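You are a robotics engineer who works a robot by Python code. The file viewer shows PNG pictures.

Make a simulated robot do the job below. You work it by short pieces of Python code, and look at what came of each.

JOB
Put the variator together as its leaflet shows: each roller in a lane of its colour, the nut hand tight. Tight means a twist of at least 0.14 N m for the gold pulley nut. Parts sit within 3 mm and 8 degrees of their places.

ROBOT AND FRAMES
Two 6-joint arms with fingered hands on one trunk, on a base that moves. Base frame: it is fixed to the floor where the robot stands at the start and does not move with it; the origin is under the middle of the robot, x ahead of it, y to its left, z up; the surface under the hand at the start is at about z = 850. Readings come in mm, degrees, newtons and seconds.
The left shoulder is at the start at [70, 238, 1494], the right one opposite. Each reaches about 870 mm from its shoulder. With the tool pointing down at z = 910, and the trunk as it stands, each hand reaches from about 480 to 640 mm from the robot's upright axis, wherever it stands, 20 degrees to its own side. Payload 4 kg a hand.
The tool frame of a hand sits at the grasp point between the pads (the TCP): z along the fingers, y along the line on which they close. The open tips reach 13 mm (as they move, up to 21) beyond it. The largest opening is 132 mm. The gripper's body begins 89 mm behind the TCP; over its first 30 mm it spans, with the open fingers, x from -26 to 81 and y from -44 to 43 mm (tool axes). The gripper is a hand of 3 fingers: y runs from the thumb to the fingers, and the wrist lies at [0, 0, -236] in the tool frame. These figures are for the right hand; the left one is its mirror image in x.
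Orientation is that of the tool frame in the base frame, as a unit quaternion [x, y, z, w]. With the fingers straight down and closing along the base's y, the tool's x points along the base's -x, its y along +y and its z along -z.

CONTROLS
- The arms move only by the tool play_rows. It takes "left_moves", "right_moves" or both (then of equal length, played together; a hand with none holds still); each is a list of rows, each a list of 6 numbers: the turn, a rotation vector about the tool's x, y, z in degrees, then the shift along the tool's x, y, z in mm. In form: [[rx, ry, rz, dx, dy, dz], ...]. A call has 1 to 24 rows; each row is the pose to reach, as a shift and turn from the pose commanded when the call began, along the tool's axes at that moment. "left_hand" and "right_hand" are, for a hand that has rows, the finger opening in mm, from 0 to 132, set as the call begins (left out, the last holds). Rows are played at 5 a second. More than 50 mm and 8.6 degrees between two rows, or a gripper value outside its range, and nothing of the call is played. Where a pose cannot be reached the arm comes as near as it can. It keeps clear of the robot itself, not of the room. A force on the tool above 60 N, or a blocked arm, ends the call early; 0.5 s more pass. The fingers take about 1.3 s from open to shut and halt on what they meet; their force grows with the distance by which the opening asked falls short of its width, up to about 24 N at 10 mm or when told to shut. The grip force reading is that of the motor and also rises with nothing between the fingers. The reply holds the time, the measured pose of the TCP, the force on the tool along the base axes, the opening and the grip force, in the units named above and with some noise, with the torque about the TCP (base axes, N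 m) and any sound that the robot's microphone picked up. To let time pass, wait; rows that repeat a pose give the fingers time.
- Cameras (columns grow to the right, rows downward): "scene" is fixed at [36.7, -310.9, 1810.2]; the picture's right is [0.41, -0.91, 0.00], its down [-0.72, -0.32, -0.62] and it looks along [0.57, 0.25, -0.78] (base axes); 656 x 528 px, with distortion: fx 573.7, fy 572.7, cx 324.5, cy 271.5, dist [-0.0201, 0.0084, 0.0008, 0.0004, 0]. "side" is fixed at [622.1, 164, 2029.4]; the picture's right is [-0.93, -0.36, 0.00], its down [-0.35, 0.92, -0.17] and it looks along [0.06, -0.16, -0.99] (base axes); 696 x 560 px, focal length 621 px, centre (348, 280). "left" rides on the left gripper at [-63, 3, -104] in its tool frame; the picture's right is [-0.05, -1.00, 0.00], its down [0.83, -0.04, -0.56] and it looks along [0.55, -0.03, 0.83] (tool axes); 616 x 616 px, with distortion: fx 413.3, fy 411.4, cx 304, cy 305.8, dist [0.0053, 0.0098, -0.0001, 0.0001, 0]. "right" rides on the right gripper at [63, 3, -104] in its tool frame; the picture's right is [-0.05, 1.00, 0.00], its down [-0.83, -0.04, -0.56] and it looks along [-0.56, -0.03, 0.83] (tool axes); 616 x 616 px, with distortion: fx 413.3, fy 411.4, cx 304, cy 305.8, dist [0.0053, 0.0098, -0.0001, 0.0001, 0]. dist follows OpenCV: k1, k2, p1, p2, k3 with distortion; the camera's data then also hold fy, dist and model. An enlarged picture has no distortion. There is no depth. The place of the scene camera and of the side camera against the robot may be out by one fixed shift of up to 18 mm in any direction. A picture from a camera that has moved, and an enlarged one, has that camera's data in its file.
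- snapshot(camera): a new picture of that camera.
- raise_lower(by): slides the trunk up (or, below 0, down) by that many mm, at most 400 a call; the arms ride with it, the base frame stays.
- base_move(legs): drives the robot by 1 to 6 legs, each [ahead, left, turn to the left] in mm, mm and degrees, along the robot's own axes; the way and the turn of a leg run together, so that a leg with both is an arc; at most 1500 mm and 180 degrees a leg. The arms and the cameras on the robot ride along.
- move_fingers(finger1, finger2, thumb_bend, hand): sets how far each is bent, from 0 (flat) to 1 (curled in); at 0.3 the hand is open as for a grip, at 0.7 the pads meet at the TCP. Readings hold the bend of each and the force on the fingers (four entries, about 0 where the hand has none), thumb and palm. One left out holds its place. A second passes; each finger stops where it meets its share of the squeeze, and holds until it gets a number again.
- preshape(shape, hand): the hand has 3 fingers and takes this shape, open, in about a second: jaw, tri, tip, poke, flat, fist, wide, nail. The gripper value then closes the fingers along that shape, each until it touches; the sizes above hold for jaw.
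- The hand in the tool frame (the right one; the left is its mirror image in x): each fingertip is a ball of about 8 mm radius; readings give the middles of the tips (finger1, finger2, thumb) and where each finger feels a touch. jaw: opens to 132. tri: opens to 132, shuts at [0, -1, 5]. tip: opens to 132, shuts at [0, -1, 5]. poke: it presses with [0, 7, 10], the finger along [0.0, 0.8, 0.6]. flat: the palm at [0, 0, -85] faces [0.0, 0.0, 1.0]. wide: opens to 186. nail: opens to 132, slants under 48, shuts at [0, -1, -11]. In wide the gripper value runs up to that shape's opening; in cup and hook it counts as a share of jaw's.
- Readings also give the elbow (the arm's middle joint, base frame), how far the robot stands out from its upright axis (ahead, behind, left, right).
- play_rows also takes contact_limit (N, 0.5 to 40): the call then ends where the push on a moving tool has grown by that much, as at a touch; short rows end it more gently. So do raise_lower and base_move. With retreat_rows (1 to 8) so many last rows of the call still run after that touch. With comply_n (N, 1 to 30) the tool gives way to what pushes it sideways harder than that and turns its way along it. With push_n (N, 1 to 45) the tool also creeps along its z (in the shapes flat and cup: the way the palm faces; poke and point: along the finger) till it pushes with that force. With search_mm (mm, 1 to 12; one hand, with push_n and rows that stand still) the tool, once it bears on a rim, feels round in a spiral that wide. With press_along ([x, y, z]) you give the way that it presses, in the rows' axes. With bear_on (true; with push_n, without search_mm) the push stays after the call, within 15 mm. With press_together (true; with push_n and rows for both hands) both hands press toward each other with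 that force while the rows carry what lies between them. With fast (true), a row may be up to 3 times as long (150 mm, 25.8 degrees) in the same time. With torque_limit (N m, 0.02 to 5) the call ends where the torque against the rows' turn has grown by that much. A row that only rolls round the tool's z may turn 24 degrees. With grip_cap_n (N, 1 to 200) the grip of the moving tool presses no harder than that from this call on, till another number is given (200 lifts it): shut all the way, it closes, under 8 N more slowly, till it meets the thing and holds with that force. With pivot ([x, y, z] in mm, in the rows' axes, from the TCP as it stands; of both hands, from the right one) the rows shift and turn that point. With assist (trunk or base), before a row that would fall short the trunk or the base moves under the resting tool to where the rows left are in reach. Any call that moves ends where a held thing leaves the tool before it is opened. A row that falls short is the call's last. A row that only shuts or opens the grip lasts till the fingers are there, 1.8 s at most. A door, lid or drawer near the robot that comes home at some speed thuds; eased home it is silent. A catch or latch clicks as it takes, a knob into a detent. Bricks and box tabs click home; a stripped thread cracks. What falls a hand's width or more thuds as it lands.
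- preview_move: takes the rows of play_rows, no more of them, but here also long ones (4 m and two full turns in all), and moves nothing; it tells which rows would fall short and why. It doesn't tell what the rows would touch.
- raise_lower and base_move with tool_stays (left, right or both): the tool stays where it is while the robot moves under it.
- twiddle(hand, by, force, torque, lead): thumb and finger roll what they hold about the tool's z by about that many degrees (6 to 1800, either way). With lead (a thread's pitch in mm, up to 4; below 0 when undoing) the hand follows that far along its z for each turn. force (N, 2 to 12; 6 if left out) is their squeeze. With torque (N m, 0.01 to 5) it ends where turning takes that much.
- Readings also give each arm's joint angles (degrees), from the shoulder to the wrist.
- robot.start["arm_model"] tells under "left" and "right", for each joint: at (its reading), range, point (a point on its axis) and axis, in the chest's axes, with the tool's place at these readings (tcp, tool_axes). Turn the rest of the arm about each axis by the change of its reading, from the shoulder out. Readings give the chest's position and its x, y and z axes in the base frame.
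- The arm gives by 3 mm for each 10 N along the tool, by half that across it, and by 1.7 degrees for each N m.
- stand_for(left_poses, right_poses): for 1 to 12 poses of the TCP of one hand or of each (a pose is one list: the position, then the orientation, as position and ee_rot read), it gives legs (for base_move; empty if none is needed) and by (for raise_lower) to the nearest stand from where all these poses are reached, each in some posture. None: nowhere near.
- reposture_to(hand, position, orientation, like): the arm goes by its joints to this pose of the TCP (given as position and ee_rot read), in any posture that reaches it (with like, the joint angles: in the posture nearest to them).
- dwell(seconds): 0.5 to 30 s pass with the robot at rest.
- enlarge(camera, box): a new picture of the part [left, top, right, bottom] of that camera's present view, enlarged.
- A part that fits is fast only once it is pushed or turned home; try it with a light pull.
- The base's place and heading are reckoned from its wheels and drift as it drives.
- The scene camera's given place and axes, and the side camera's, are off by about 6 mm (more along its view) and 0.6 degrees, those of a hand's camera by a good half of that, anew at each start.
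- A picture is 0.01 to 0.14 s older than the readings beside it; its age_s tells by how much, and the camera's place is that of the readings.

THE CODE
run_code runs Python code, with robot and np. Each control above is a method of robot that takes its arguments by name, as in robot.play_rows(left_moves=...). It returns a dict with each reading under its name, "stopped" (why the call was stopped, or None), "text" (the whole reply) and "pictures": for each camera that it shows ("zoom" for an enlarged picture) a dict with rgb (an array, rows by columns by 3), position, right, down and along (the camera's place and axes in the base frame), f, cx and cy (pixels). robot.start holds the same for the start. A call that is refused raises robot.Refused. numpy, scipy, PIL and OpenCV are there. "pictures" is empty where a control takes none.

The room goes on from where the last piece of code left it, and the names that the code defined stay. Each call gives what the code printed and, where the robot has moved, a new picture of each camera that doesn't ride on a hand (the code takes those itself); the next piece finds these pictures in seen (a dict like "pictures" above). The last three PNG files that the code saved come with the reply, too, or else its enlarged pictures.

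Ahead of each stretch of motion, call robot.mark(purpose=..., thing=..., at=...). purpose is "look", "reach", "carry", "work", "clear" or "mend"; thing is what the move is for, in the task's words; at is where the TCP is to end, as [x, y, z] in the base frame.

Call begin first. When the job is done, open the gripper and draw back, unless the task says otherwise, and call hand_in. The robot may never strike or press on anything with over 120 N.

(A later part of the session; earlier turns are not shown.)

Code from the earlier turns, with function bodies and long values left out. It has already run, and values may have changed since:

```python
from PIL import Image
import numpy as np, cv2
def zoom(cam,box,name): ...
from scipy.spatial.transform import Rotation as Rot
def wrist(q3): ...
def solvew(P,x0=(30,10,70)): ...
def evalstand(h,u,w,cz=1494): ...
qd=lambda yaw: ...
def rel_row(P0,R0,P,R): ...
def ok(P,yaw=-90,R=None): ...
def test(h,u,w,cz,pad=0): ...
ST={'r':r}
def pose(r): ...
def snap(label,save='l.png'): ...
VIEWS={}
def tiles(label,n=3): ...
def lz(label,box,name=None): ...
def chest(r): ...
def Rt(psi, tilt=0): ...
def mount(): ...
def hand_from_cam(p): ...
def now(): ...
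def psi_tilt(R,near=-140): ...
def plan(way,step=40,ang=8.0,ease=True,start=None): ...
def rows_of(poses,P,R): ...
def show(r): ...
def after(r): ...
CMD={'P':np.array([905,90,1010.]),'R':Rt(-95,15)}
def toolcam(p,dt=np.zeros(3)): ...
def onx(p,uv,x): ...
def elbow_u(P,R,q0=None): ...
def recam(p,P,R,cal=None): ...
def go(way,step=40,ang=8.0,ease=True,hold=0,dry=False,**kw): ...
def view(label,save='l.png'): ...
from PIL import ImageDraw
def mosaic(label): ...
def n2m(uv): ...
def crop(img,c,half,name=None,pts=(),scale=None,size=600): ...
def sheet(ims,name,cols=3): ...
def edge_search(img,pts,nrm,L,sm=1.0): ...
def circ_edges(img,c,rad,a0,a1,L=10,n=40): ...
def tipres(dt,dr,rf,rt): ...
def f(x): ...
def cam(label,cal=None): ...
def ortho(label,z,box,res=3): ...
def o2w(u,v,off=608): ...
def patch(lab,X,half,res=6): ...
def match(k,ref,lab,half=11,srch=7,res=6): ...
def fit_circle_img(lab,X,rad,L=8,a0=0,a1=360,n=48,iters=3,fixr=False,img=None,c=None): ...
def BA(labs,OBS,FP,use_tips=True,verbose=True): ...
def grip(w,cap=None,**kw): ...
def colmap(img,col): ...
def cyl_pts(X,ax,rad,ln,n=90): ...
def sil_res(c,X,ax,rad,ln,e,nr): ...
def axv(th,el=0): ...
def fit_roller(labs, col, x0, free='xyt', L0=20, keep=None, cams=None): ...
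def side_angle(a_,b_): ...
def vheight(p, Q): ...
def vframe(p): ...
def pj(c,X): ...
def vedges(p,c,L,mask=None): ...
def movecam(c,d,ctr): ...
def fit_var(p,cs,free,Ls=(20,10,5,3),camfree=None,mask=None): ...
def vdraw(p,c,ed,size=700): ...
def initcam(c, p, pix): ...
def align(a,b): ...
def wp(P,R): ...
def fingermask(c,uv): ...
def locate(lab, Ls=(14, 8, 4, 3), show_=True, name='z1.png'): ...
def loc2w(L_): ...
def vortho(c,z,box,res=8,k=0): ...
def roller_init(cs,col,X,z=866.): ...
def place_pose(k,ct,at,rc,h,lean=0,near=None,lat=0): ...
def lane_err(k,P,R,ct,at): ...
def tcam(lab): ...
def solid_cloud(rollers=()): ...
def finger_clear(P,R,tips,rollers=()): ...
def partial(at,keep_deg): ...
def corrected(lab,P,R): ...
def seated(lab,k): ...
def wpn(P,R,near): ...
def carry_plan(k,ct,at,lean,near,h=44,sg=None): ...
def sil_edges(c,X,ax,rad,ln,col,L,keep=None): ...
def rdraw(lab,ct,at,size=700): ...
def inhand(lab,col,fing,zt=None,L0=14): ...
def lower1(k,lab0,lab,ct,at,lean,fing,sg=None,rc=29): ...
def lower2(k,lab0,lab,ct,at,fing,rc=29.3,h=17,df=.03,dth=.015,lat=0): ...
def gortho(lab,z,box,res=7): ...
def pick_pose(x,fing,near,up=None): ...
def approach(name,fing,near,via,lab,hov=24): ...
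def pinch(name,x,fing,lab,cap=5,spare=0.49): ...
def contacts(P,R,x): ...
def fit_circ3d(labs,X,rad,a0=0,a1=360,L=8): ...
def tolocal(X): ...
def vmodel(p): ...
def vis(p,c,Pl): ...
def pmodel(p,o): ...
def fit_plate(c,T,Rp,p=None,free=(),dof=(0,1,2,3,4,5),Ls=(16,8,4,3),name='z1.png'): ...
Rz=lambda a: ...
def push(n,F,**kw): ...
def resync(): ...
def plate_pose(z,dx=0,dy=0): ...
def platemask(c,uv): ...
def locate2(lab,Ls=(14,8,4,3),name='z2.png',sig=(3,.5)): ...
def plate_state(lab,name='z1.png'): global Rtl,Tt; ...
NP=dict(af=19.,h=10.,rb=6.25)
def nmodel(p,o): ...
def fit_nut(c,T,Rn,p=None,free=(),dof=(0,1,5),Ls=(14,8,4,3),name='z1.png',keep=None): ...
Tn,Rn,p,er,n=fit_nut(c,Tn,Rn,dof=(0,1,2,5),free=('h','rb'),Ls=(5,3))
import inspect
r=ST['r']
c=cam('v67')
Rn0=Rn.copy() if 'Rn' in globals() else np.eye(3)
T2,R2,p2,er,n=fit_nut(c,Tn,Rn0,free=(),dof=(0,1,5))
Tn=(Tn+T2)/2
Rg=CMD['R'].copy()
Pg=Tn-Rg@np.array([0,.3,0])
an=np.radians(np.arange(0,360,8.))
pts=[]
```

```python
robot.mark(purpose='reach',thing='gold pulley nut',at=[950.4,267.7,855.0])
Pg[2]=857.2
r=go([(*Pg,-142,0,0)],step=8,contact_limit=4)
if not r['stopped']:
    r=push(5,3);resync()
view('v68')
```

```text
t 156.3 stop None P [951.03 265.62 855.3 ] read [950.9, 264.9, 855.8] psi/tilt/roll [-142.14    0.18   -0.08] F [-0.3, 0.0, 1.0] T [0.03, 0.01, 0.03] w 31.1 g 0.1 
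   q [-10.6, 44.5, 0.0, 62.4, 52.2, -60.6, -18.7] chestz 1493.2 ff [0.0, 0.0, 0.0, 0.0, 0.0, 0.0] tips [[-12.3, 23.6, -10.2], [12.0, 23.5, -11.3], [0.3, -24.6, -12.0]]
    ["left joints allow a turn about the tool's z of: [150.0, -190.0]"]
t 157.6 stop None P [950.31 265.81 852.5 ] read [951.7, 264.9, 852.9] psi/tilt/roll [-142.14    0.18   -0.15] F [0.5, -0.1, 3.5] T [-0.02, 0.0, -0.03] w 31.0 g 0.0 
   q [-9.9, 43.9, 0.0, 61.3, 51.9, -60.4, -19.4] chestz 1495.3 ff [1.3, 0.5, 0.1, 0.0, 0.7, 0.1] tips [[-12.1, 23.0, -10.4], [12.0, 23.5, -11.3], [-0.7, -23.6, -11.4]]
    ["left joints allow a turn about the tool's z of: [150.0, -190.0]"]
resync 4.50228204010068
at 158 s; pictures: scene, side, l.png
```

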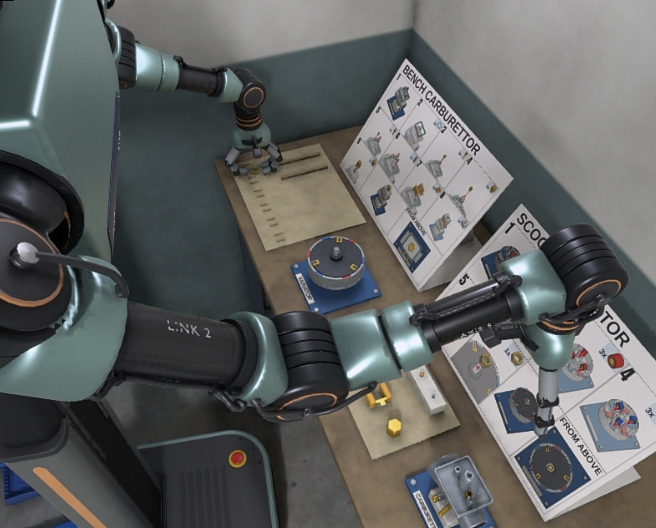

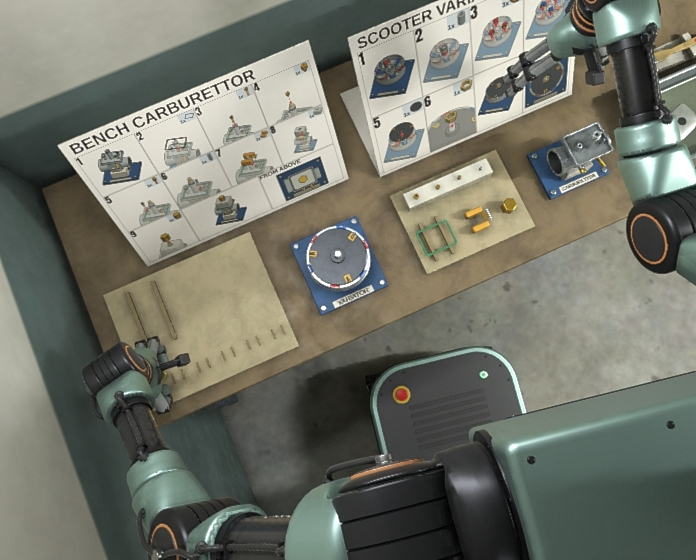

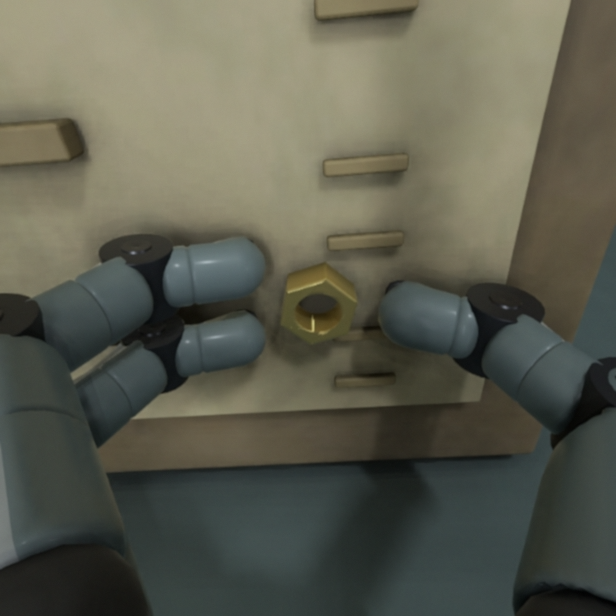

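```python
c=tcam('v68')
Rnt=CMD['R'].T@R2
Tt0=np.array([0,0.3,-4.2])
Tt,Rnt2,p2,er,n=fit_nut(c,Tt0,Rnt,free=(),dof=(0,1,2,5))
print(Tt,er,n)
```

```text
[ 0.14  0.71 -4.03] 0.6872075973410978 107
at 158 s; pictures: z1.png
```

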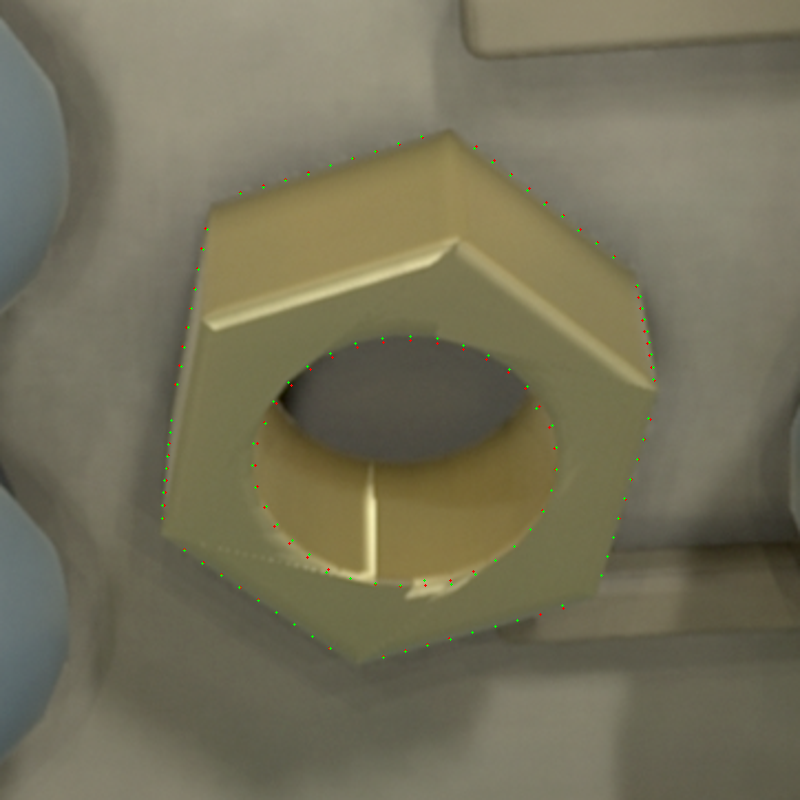

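```python
r=push(5,3,left_hand=0,grip_cap_n=5);resync()
view('v69')
c=tcam('v69')
Tt,Rnt2,p2,er,n=fit_nut(c,Tt,Rnt2,free=(),dof=(0,1,2,5))
print(Tt,er,n)
```

```text
t 159.1 stop None P [950.55 265.44 851.98] read [951.8, 264.6, 852.4] psi/tilt/roll [-142.15    0.2    -0.12] F [-0.8, -1.0, 2.2] T [-0.04, 0.0, -0.05] w 13.7 g 4.9 
   q [-9.8, 43.9, 0.0, 61.2, 51.8, -60.4, -19.5] chestz 1495.2 ff [2.5, 2.5, 0.0, 0.0, 3.0, 0.0] tips [[-12.6, 13.6, -10.6], [12.0, 13.2, -11.7], [0.1, -17.5, -13.1]]
    ["left joints allow a turn about the tool's z of: [150.0, -190.0]"]
resync 0.5079282970648363
[ 0.11  0.11 -4.64] 0.513541014117273 97
at 159 s; pictures: scene, side, l.png, z1.png
```

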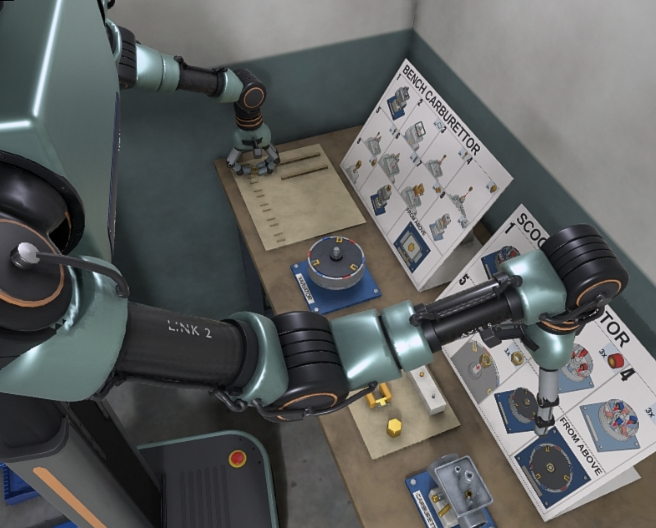

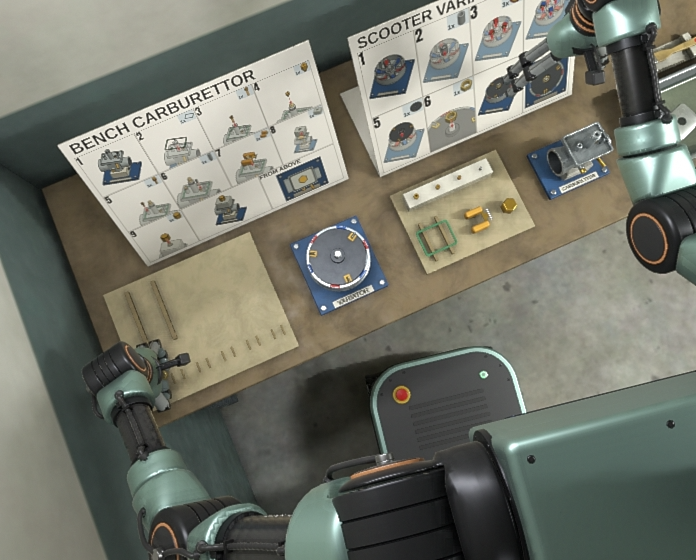

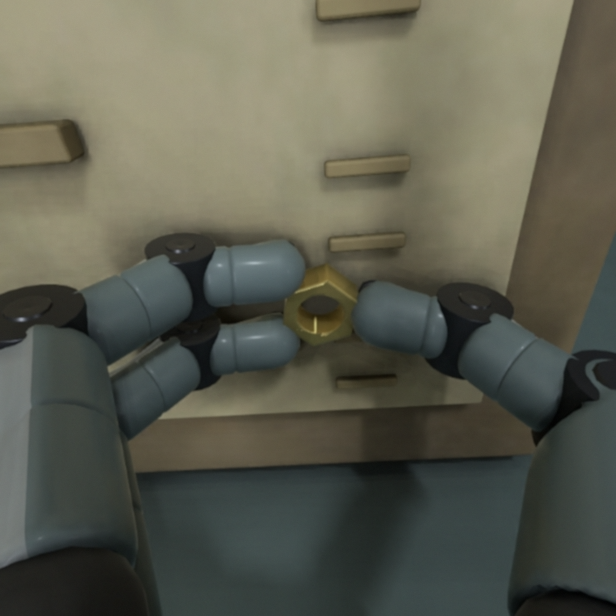

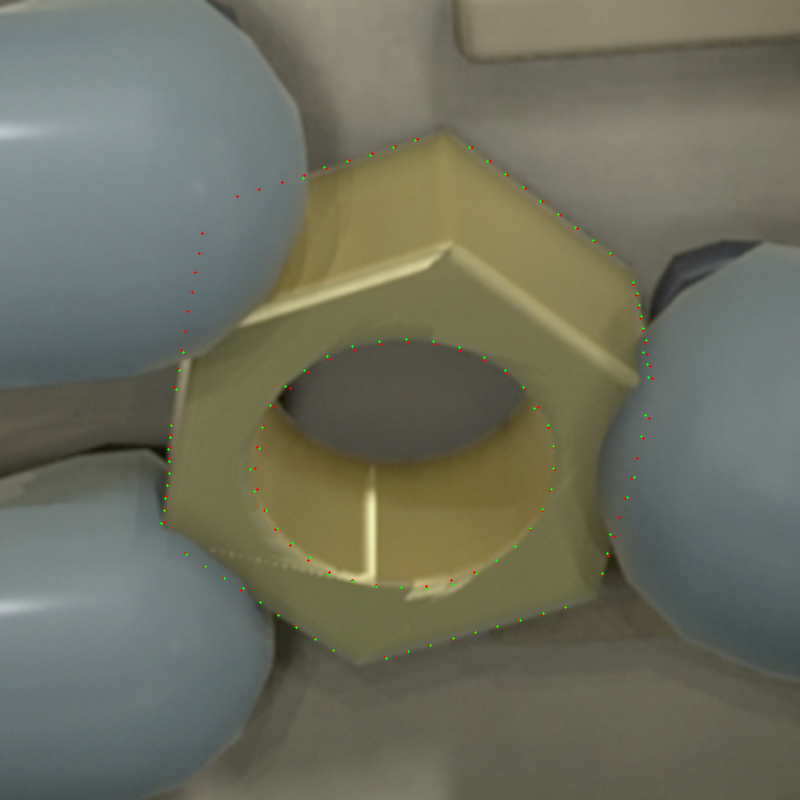

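```python
robot.mark(purpose='carry',thing='gold pulley nut',at=[722.7,-44.0,953.0])
P0=CMD['P'].copy();print(P0)
r=go([(P0[0],P0[1],P0[2]+30,-142,0,0)],step=8,ease=False)
view('v70')
c=tcam('v70')
def keepn(uv,c=None):
    c=tcam(KL['lab']) if c is None else c
    ok=np.ones(len(uv),bool)
    for tp in ST['r']['left_fingertips']:
        tp=np.array(tp,float);u=pj(c,tp[None])[0];rad=8.6*c['f']/((tp-c['position'])@c['along'])
        if tp[0]<6: ok&=np.linalg.norm(uv-u,axis=1)>rad
    return ok
KL={'lab':'v70'}
Tt,Rnt2,p2,er,n=fit_nut(c,Tt,Rnt2,free=(),dof=(0,1,2,3,4,5),keep=lambda uv:keepn(uv,c))
print(Tt,er,n,Rnt2[:,2])
```

```text
[950.42 267.7  852.19]
t 160.4 stop None P [949.27 266.33 881.19] read [950.9, 265.9, 882.0] psi/tilt/roll [-142.08    0.1     0.04] F [0.4, -1.7, -0.4] T [-0.03, 0.01, 0.02] w 12.3 g 5.4 
   q [-14.9, 48.7, 0.0, 69.3, 55.2, -62.1, -14.3] chestz 1494.2 ff [2.6, 3.4, 0.0, 0.0, 4.1, 0.0] tips [[-12.6, 13.6, -10.6], [12.0, 13.2, -11.7], [-0.3, -16.2, -12.9]]
    ["left joints allow a turn about the tool's z of: [150.0, -180.0]"]
[-0.25  0.53 -4.52] 0.4963511072461033 84 [ 0.02  0.05 -1.  ]
at 160 s; pictures: scene, side, l.png, z1.png
```

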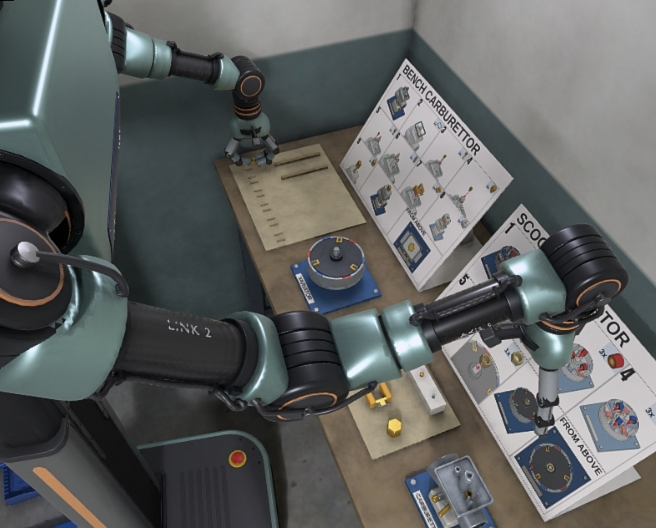

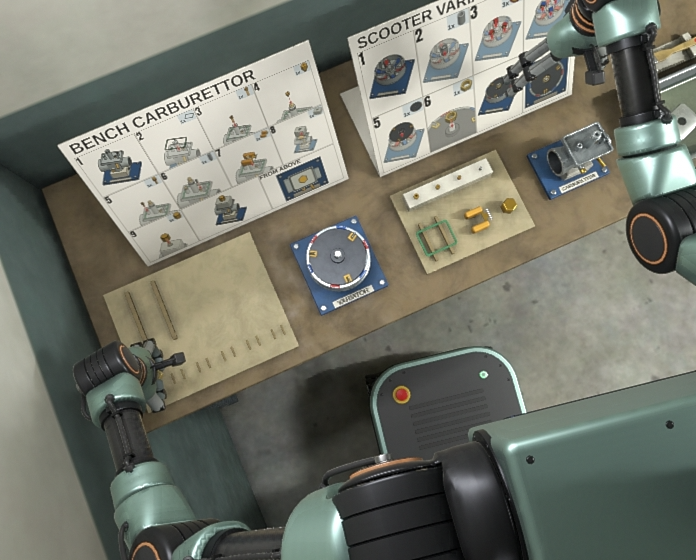

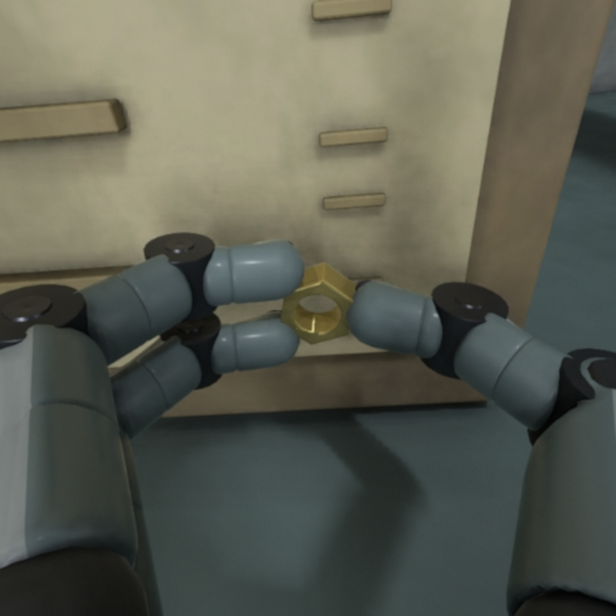

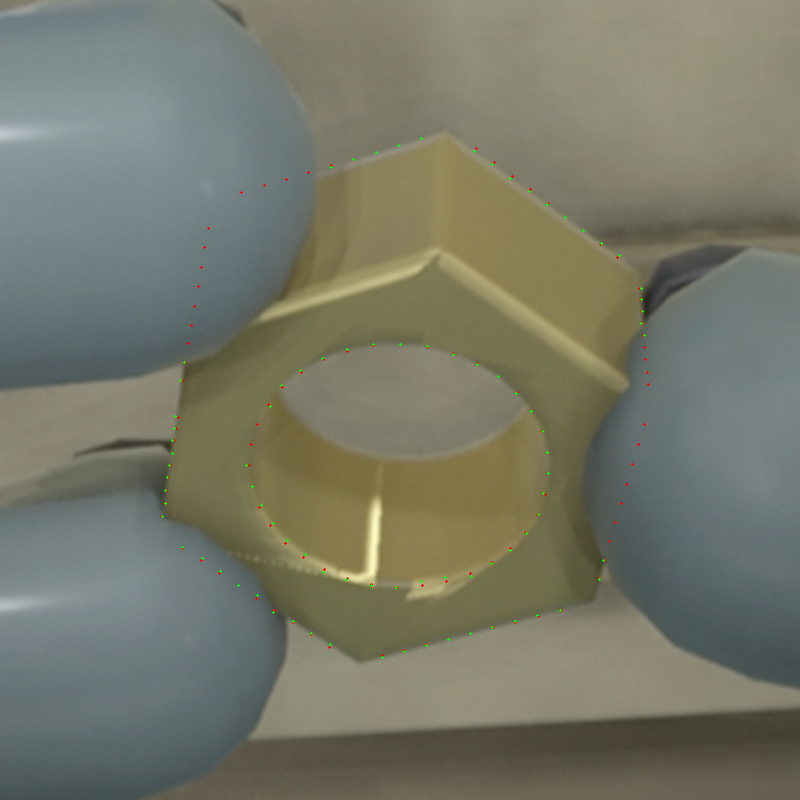

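```python
zoom('side',[410,85,500,160],'z1.png')
print(list(VIEWS.keys())[-14:])
ims=[]
for lab in ['v63','v64','v65']:
    try:
        c=cam(lab);X=np.array([722.65,-43.99,950.]);u=pj(c,X[None])[0];d=(X-c['position'])@c['along'];print(lab,u,d,'fit' in VIEWS[lab])
        if 0<u[0]<1800 and 0<u[1]<1800: ims.append(crop(c['rgb'],u,int(16*c['f']/d),size=700))
    except Exception as e: print(lab,e)
W=Image.new('RGB',(700*len(ims),700))
for i,m in enumerate(ims): W.paste(m,(700*i,0))
W.save('z2.png')
```

```text
z1.png (560, 696, 3) {'position': array([ 622. ,  164. , 2029.4]), 'right': array([-0.93, -0.36,  0.  ]), 'down': array([-0.35,  0.92, -0.17]), 'along': array([ 0.06, -0.16, -0.99]), 'f': 4638.6, 'cx': -450.9, 'cy': 1456.0, 'age_s': 0.046}
['v57', 'v58', 'v59', 'v60', 'v61', 'v62', 'v63', 'v64', 'v65', 'v66', 'v67', 'v68', 'v69', 'v70']
v63 [932.46 806.04] 129.85217311692347 True
v64 [949.94 970.96] 103.74210930541665 True
v65 [911.55 691.38] 134.54668103639779 True
at 160 s; pictures: z1.png
```

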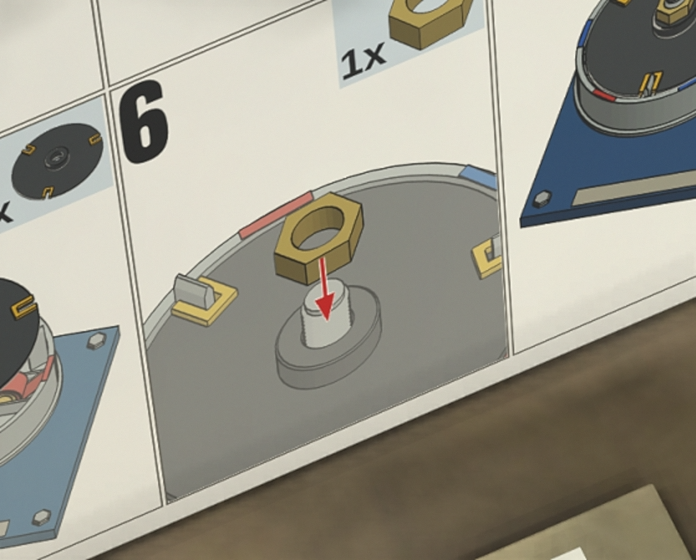

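View z2.png

```text
The path z2.png is not an absolute path, it should start with `/`. Maybe you meant /z2.png?
```

```python
W.save('z3.png')
import os;print(os.getcwd())
```

```text
/workdir/runs/start0
at 160 s; pictures: none, as the robot has not moved
```

View /workdir/runs/start0/z3.png

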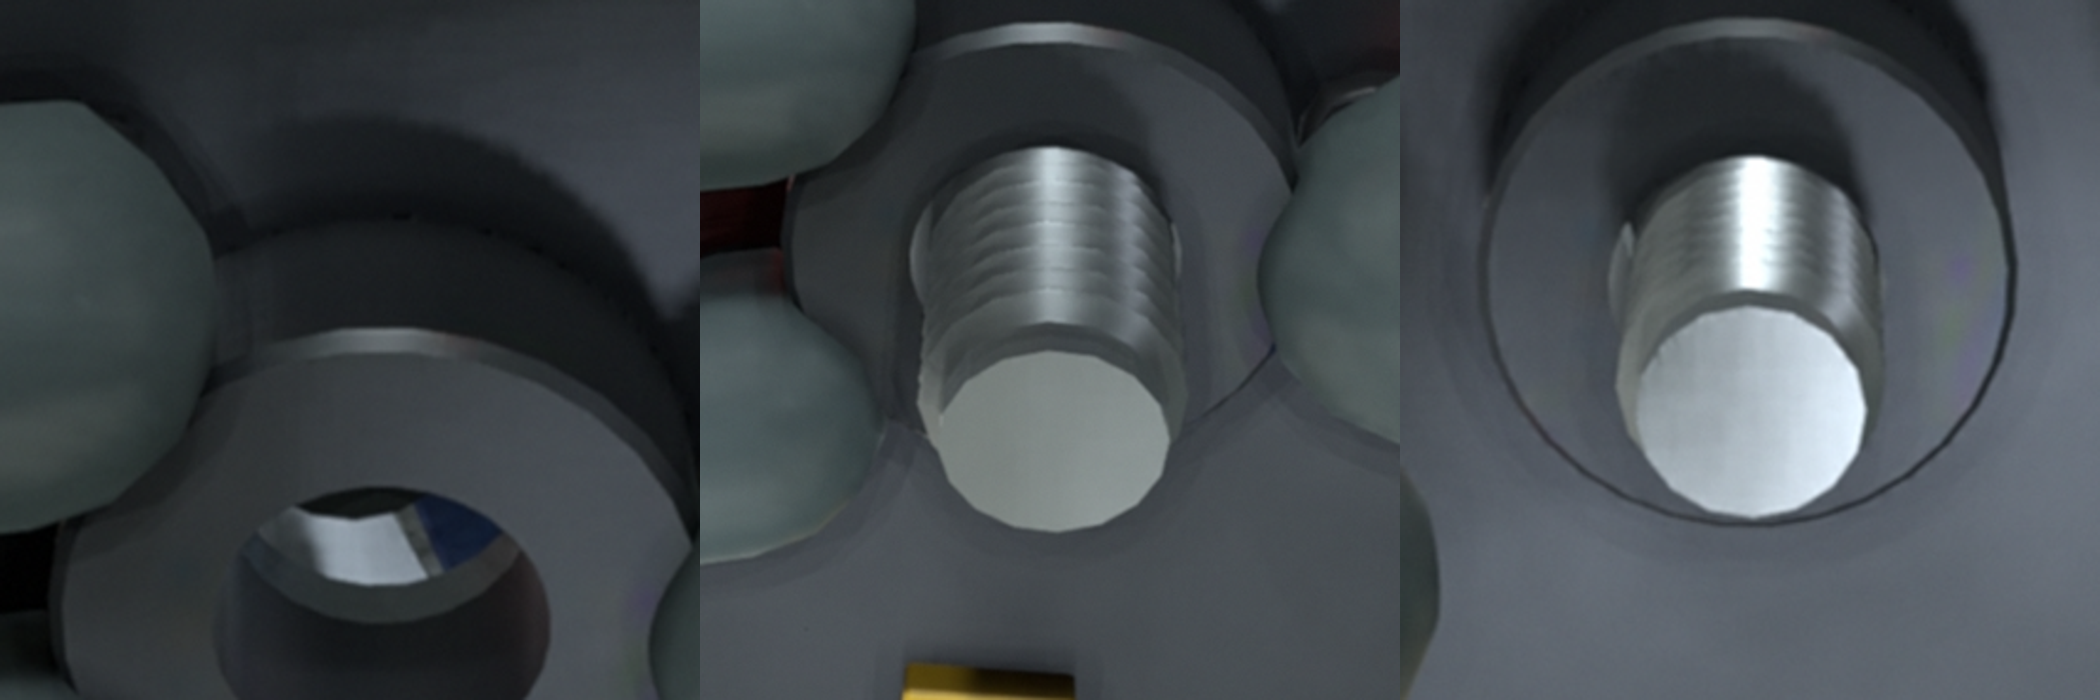

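```python
import cv2
c=cam('v64');A=np.array([722.65,-43.99,0.])
az=np.degrees(np.arctan2(*(c['position']-A)[1::-1]))
hs=np.arange(54,32,-.03);an=np.radians(az+np.arange(-80,80,.3))
H,An=np.meshgrid(hs,an,indexing='ij')
X=np.stack([A[0]+6*np.cos(An),A[1]+6*np.sin(An),905.67+H],-1).reshape(-1,3)
uv=pj(c,X).reshape(*H.shape,2).astype(np.float32)
U=cv2.remap(c['rgb'],uv[...,0],uv[...,1],cv2.INTER_CUBIC)
g=U.mean(2);d=g-cv2.GaussianBlur(g,(0,0),sigmaX=1,sigmaY=25)
D=np.clip(128+d*10,0,255).astype(np.uint8)
im=Image.fromarray(np.hstack([U,np.dstack([D]*3)]));dr=ImageDraw.Draw(im)
for h in range(33,54): y=(54-h)/.03;dr.line([0,y,12,y],fill='red');dr.text((14,y-5),str(h),fill='yellow')
im.save('z1.png')
pr=d[:,150:380].mean(1);m=(hs<48.5)&(hs>37)
ps=np.arange(.8,3.2,.01);sp=[abs((pr[m]*np.exp(2j*np.pi*hs[m]/p_)).sum()) for p_ in ps];print(ps[np.argsort(sp)[::-1][:5]])
```

```text
[1.8  1.81 1.79 1.82 1.78]
at 160 s; pictures: z1.png
```

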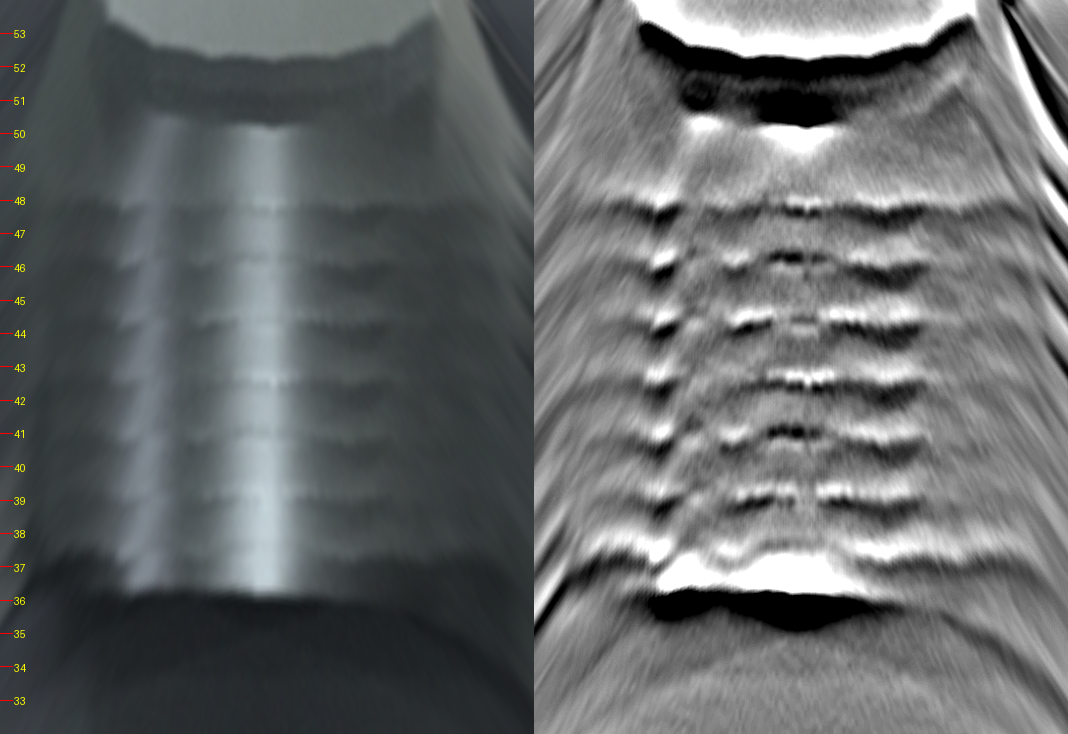

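```python
for lab in ['v61','v62','v63','v64','v65']:
    if 'fit' in VIEWS[lab]:
        Pf,Rf=VIEWS[lab]['fit'];Pc,Rc=VIEWS[lab]['cmd'];print(lab,Pc,psi_tilt(Rc,-142),Pf-Pc,np.degrees(Rot.from_matrix(Rf@Rc.T).as_rotvec()))
way=[(915,219,935,-142,0,0),(810,75,985,-142,0,0),(735,-27,985,-142,0,0),(722.6,-44,963,-142,0,0)]
go(way,dry=True)
poses,Q,_=plan(way,40,8,True,start=(CMD['P'],CMD['R']))
for P_,R_ in poses: print(P_.round(1),round(np.hypot(P_[0]-722.65,P_[1]+43.99)))
```

```text
v62 [767.25 -13.94 967.3 ] (np.float64(-164.38522504494804), np.float64(0.3353135404614272), np.float64(-2.4593737794453503)) [ 0.51 -0.8  -1.24] [ 0.06 -0.26 -0.32]
v63 [721.72 -43.29 960.89] (np.float64(-163.74550770270548), np.float64(0.542749503330499), np.float64(-1.503145130076785)) [ 0.08  0.37 -2.05] [ 0.08 -0.23 -0.27]
v64 [723.3 -46.  927.7] (np.float64(-163.66946514211338), np.float64(0.43835572468448525), np.float64(-1.4417644931110989)) [-0.21  1.76  0.4 ] [ 0.   -0.13 -0.35]
v65 [729.09 -36.94 970.4 ] (np.float64(-162.0), np.float64(-2.3621356881539366e-17), np.float64(-0.9999999999999997)) [-0.4  -0.88 -0.33] [ 0.09 -0.1  -0.25]
12 every row is in reach
[942.8 257.2 896.5] 373
[926.2 234.4 922.9] 345
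[906.5 207.3 941.9] 311
[885.5 178.5 957. ] 276
[864.1 149.  969.7] 239
[842.  118.8 979.2] 202
[819.4  87.9 984.4] 164
[796.6  56.7 985. ] 125
[773.7  25.6 985. ] 86
[750.7  -5.6 985. ] 48
[729.2 -35.  978.8] 11
[722.6 -44.  963. ] 0
at 160 s; pictures: scene, side
```

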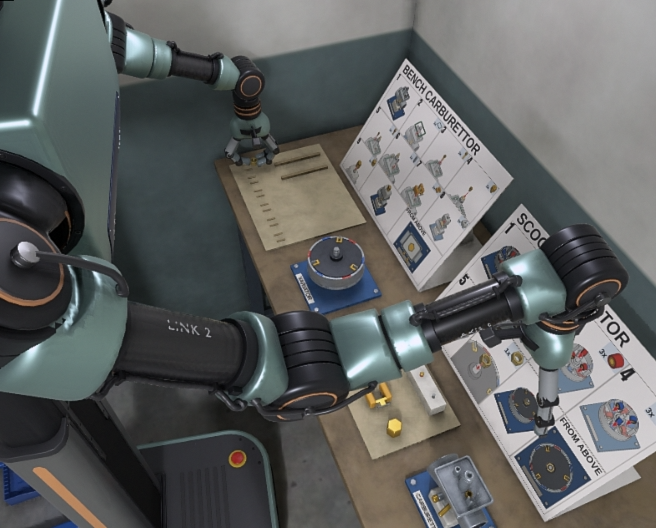

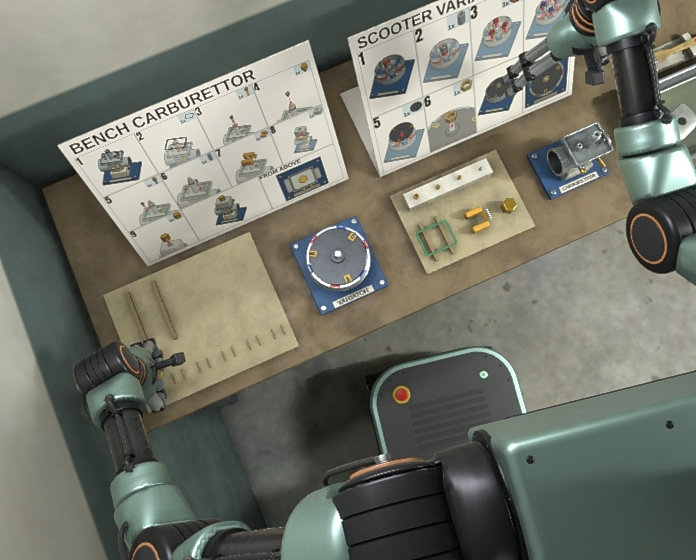

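```python
robot.mark(purpose='carry',thing='gold pulley nut',at=[722.7,-44.0,953.0])
way=[(915,219,935,-142,0,0),(810,75,982,-142,0,0),(736,-26,980,-142,0,0),(722.9,-44.2,962,-142,0,0)]
r=go(way,step=36)
view('v71')
c=tcam('v71')
Tt,Rnt2,p2,er,n=fit_nut(c,Tt,Rnt2,free=(),dof=(0,1,2,3,4,5),keep=lambda uv:keepn(uv,c))
print(Tt,er,n,Rnt2[:,2])
```

```text
t 163.5 stop None P [723.04 -45.62 963.02] read [723.4, -46.6, 963.3] psi/tilt/roll [-142.24    0.07   -0.07] F [-0.3, 0.1, -0.3] T [-0.01, 0.02, 0.01] w 11.2 g 5.1 
   q [1.2, -3.6, 0.0, 98.9, -3.6, -99.9, 2.6] chestz 1494.7 ff [2.9, 3.6, 0.0, 0.0, 4.0, 0.0] tips [[-12.6, 13.6, -10.6], [12.0, 13.2, -11.7], [0.9, -16.2, -11.7]]
    ["left joints allow a turn about the tool's z of: [170.0, -170.0]"]
[-0.04  0.21 -3.8 ] 0.3629940459826526 85 [-0.    0.03 -1.  ]
at 164 s; pictures: scene, side, l.png, z1.png
```

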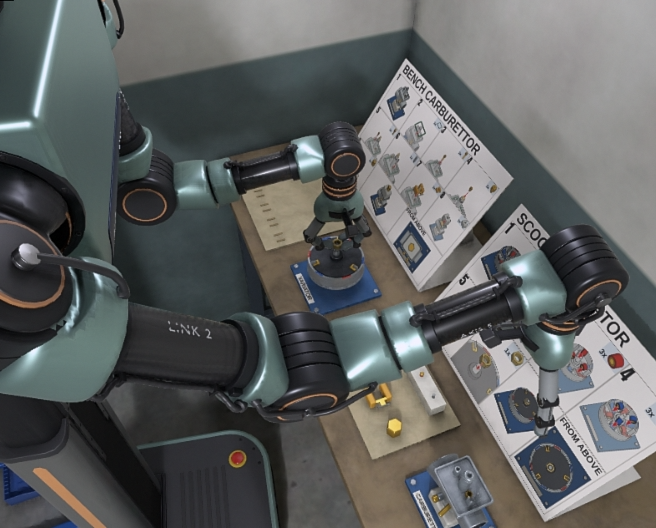

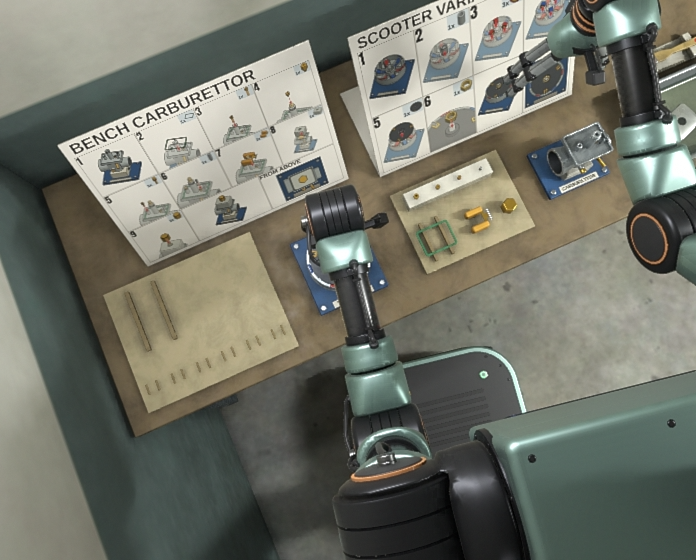

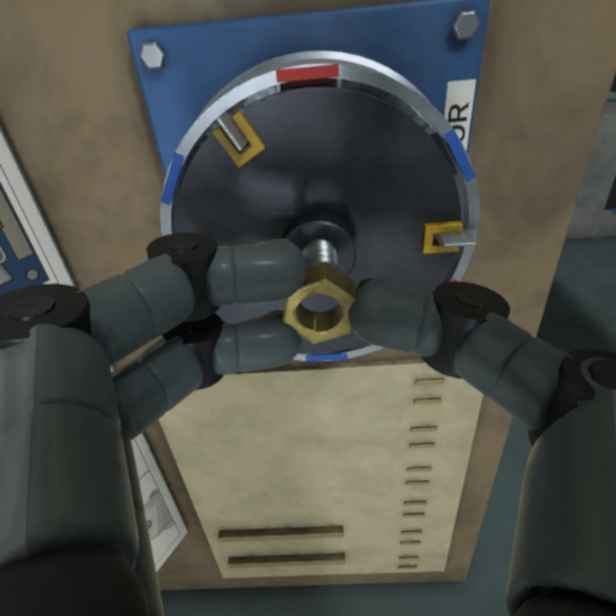

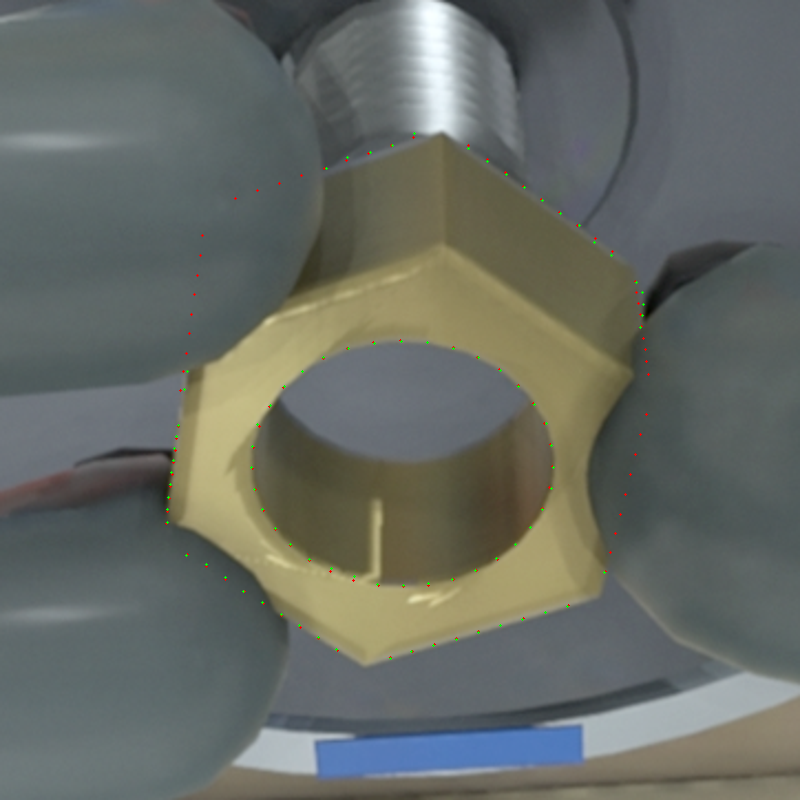

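```python
TN,RN=Tt.copy(),Rnt2.copy()
AX=np.array([722.65,-43.99,905.67])
FP=np.array([[0,305],[140,260],[150,228],[290,232],[312,255],[345,255],[372,272],[510,278],[616,340],[616,616],[480,616],[480,400],[430,362],[350,345],[300,350],[290,378],[200,395],[130,450],[170,616],[0,616]],float)
def fingerpoly():
    return np.array([n2m(u) for u in FP],np.float32).reshape(-1,2)
def platemask(c,uv):
    an=np.radians(np.arange(0,360,5.))
    pts=np.vstack([np.c_[51*np.cos(an),51*np.sin(an),z_+0*an] for z_ in(23,29)])+AX
    H=cv2.convexHull(pj(c,pts).astype(np.float32));F=fingerpoly()
    return np.array([cv2.pointPolygonTest(H,(float(u),float(v)),False)<0 and cv2.pointPolygonTest(F,(float(u),float(v)),False)<0 for u,v in uv])
P,R=locate2('v71')
print(P,(np.array([722.65,-43.99,956.65])-P)@R, (np.array([722.65,-43.99,941.7])-P)@R)
c=cam('v71');an=np.radians(np.arange(0,360,6.));circ=lambda r_,h:AX+np.c_[r_*np.cos(an),r_*np.sin(an),h+0*an]
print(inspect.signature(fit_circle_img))
crop((np.clip((c['rgb']/255.)**.6,0,1)*255).astype(np.uint8),pj(c,(AX+[0,0,45])[None])[0],190,'z1.png',pts=[(pj(c,circ(6,50)),'red'),(pj(c,circ(6,36)),'lime'),(pj(c,circ(13,36)),'yellow')],size=900)
```

```text
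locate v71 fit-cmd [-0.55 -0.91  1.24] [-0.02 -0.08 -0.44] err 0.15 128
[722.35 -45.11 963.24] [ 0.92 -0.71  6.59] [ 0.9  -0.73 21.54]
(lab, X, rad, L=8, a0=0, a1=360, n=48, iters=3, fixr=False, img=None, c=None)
at 164 s; pictures: z2.png, z1.png
```

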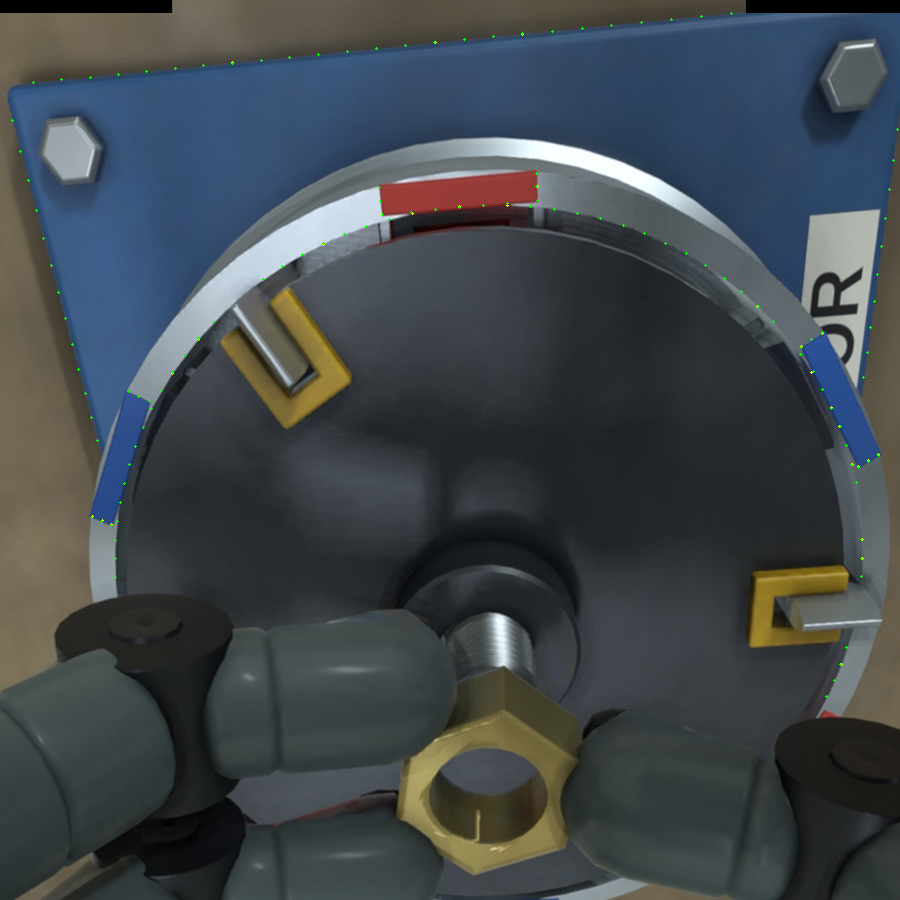

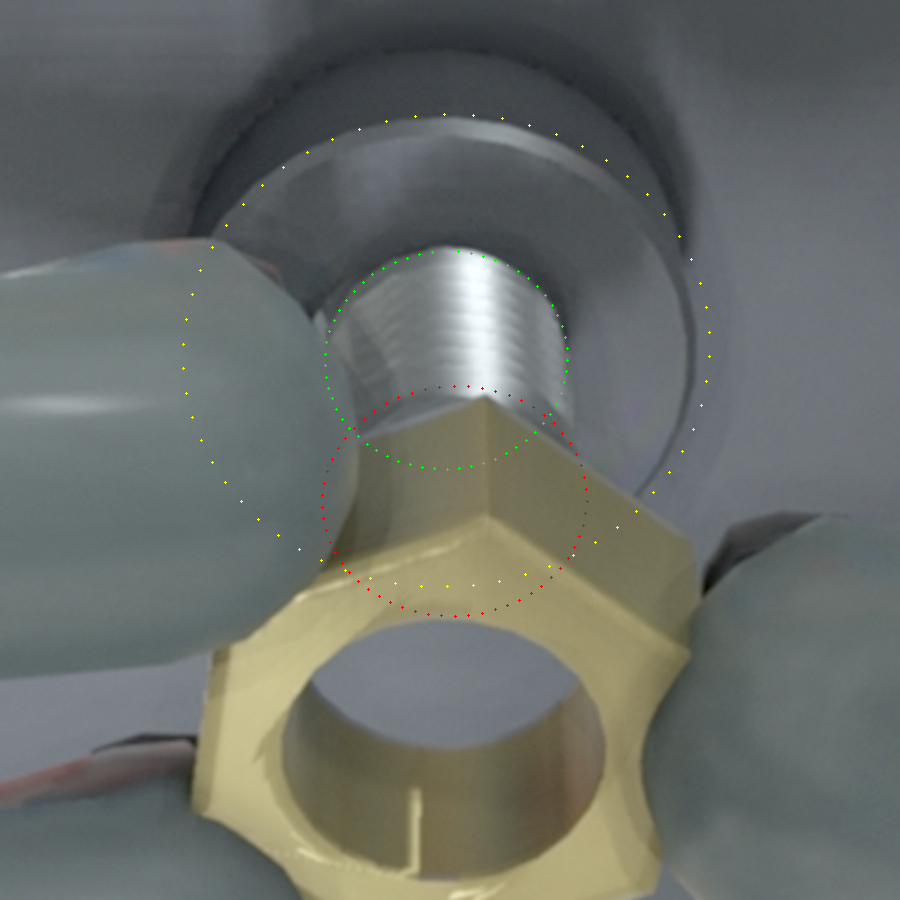

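```python
Pf,Rf=VIEWS['v71']['fit']
Rd=Rt(-142.44,0);Pd=np.array([722.65,-43.99,956.65+1.6])-Rd@TN
Pc,Rc=corrected('v71',Pd,Rd);print(Pc,wp(Pc,Rc))
r=go([wp(Pc,Rc)],step=5,contact_limit=2.5)
view('v72');P,R=locate2('v72')
c=tcam('v72')
TN,RN,p2,er,n=fit_nut(c,TN,RN,free=(),dof=(0,1,2,3,4,5),keep=lambda uv:keepn(uv,c))
print('nut',TN,RN[:,2],'stud',(np.array([722.65,-43.99,956.65])-P)@R, np.array([0,0,1.])@R)
```

```text
[723.1  -42.89 953.21] (np.float64(723.102442126714), np.float64(-42.889580294021094), np.float64(953.2099094183368), np.float64(-141.99595477852387), np.float64(0.052176120257111894), np.float64(0.06914991535476538))
t 164.4 stop None P [723.51 -44.81 953.45] read [722.4, -45.3, 954.7] psi/tilt/roll [-142.2     0.05   -0.02] F [0.1, -0.2, -0.3] T [0.03, 0.04, -0.02] w 11.2 g 4.8 
   q [1.0, -3.3, 0.0, 97.4, -3.3, -98.2, 2.7] chestz 1494.7 ff [3.0, 3.6, 0.0, 0.0, 3.9, 0.0] tips [[-12.6, 13.6, -10.6], [12.0, 13.2, -11.7], [0.9, -16.2, -11.7]]
    ["left joints allow a turn about the tool's z of: [170.0, -170.0]"]
locate v72 fit-cmd [-1.02 -1.05  0.49] [-0.04 -0.14 -0.44] err 0.16 126
nut [ 0.11  0.1  -3.58] [-0.    0.04 -1.  ] stud [ 0.42  0.39 -2.95] [ 0.  0. -1.]
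at 164 s; pictures: scene, side, l.png, z2.png, z1.png
```

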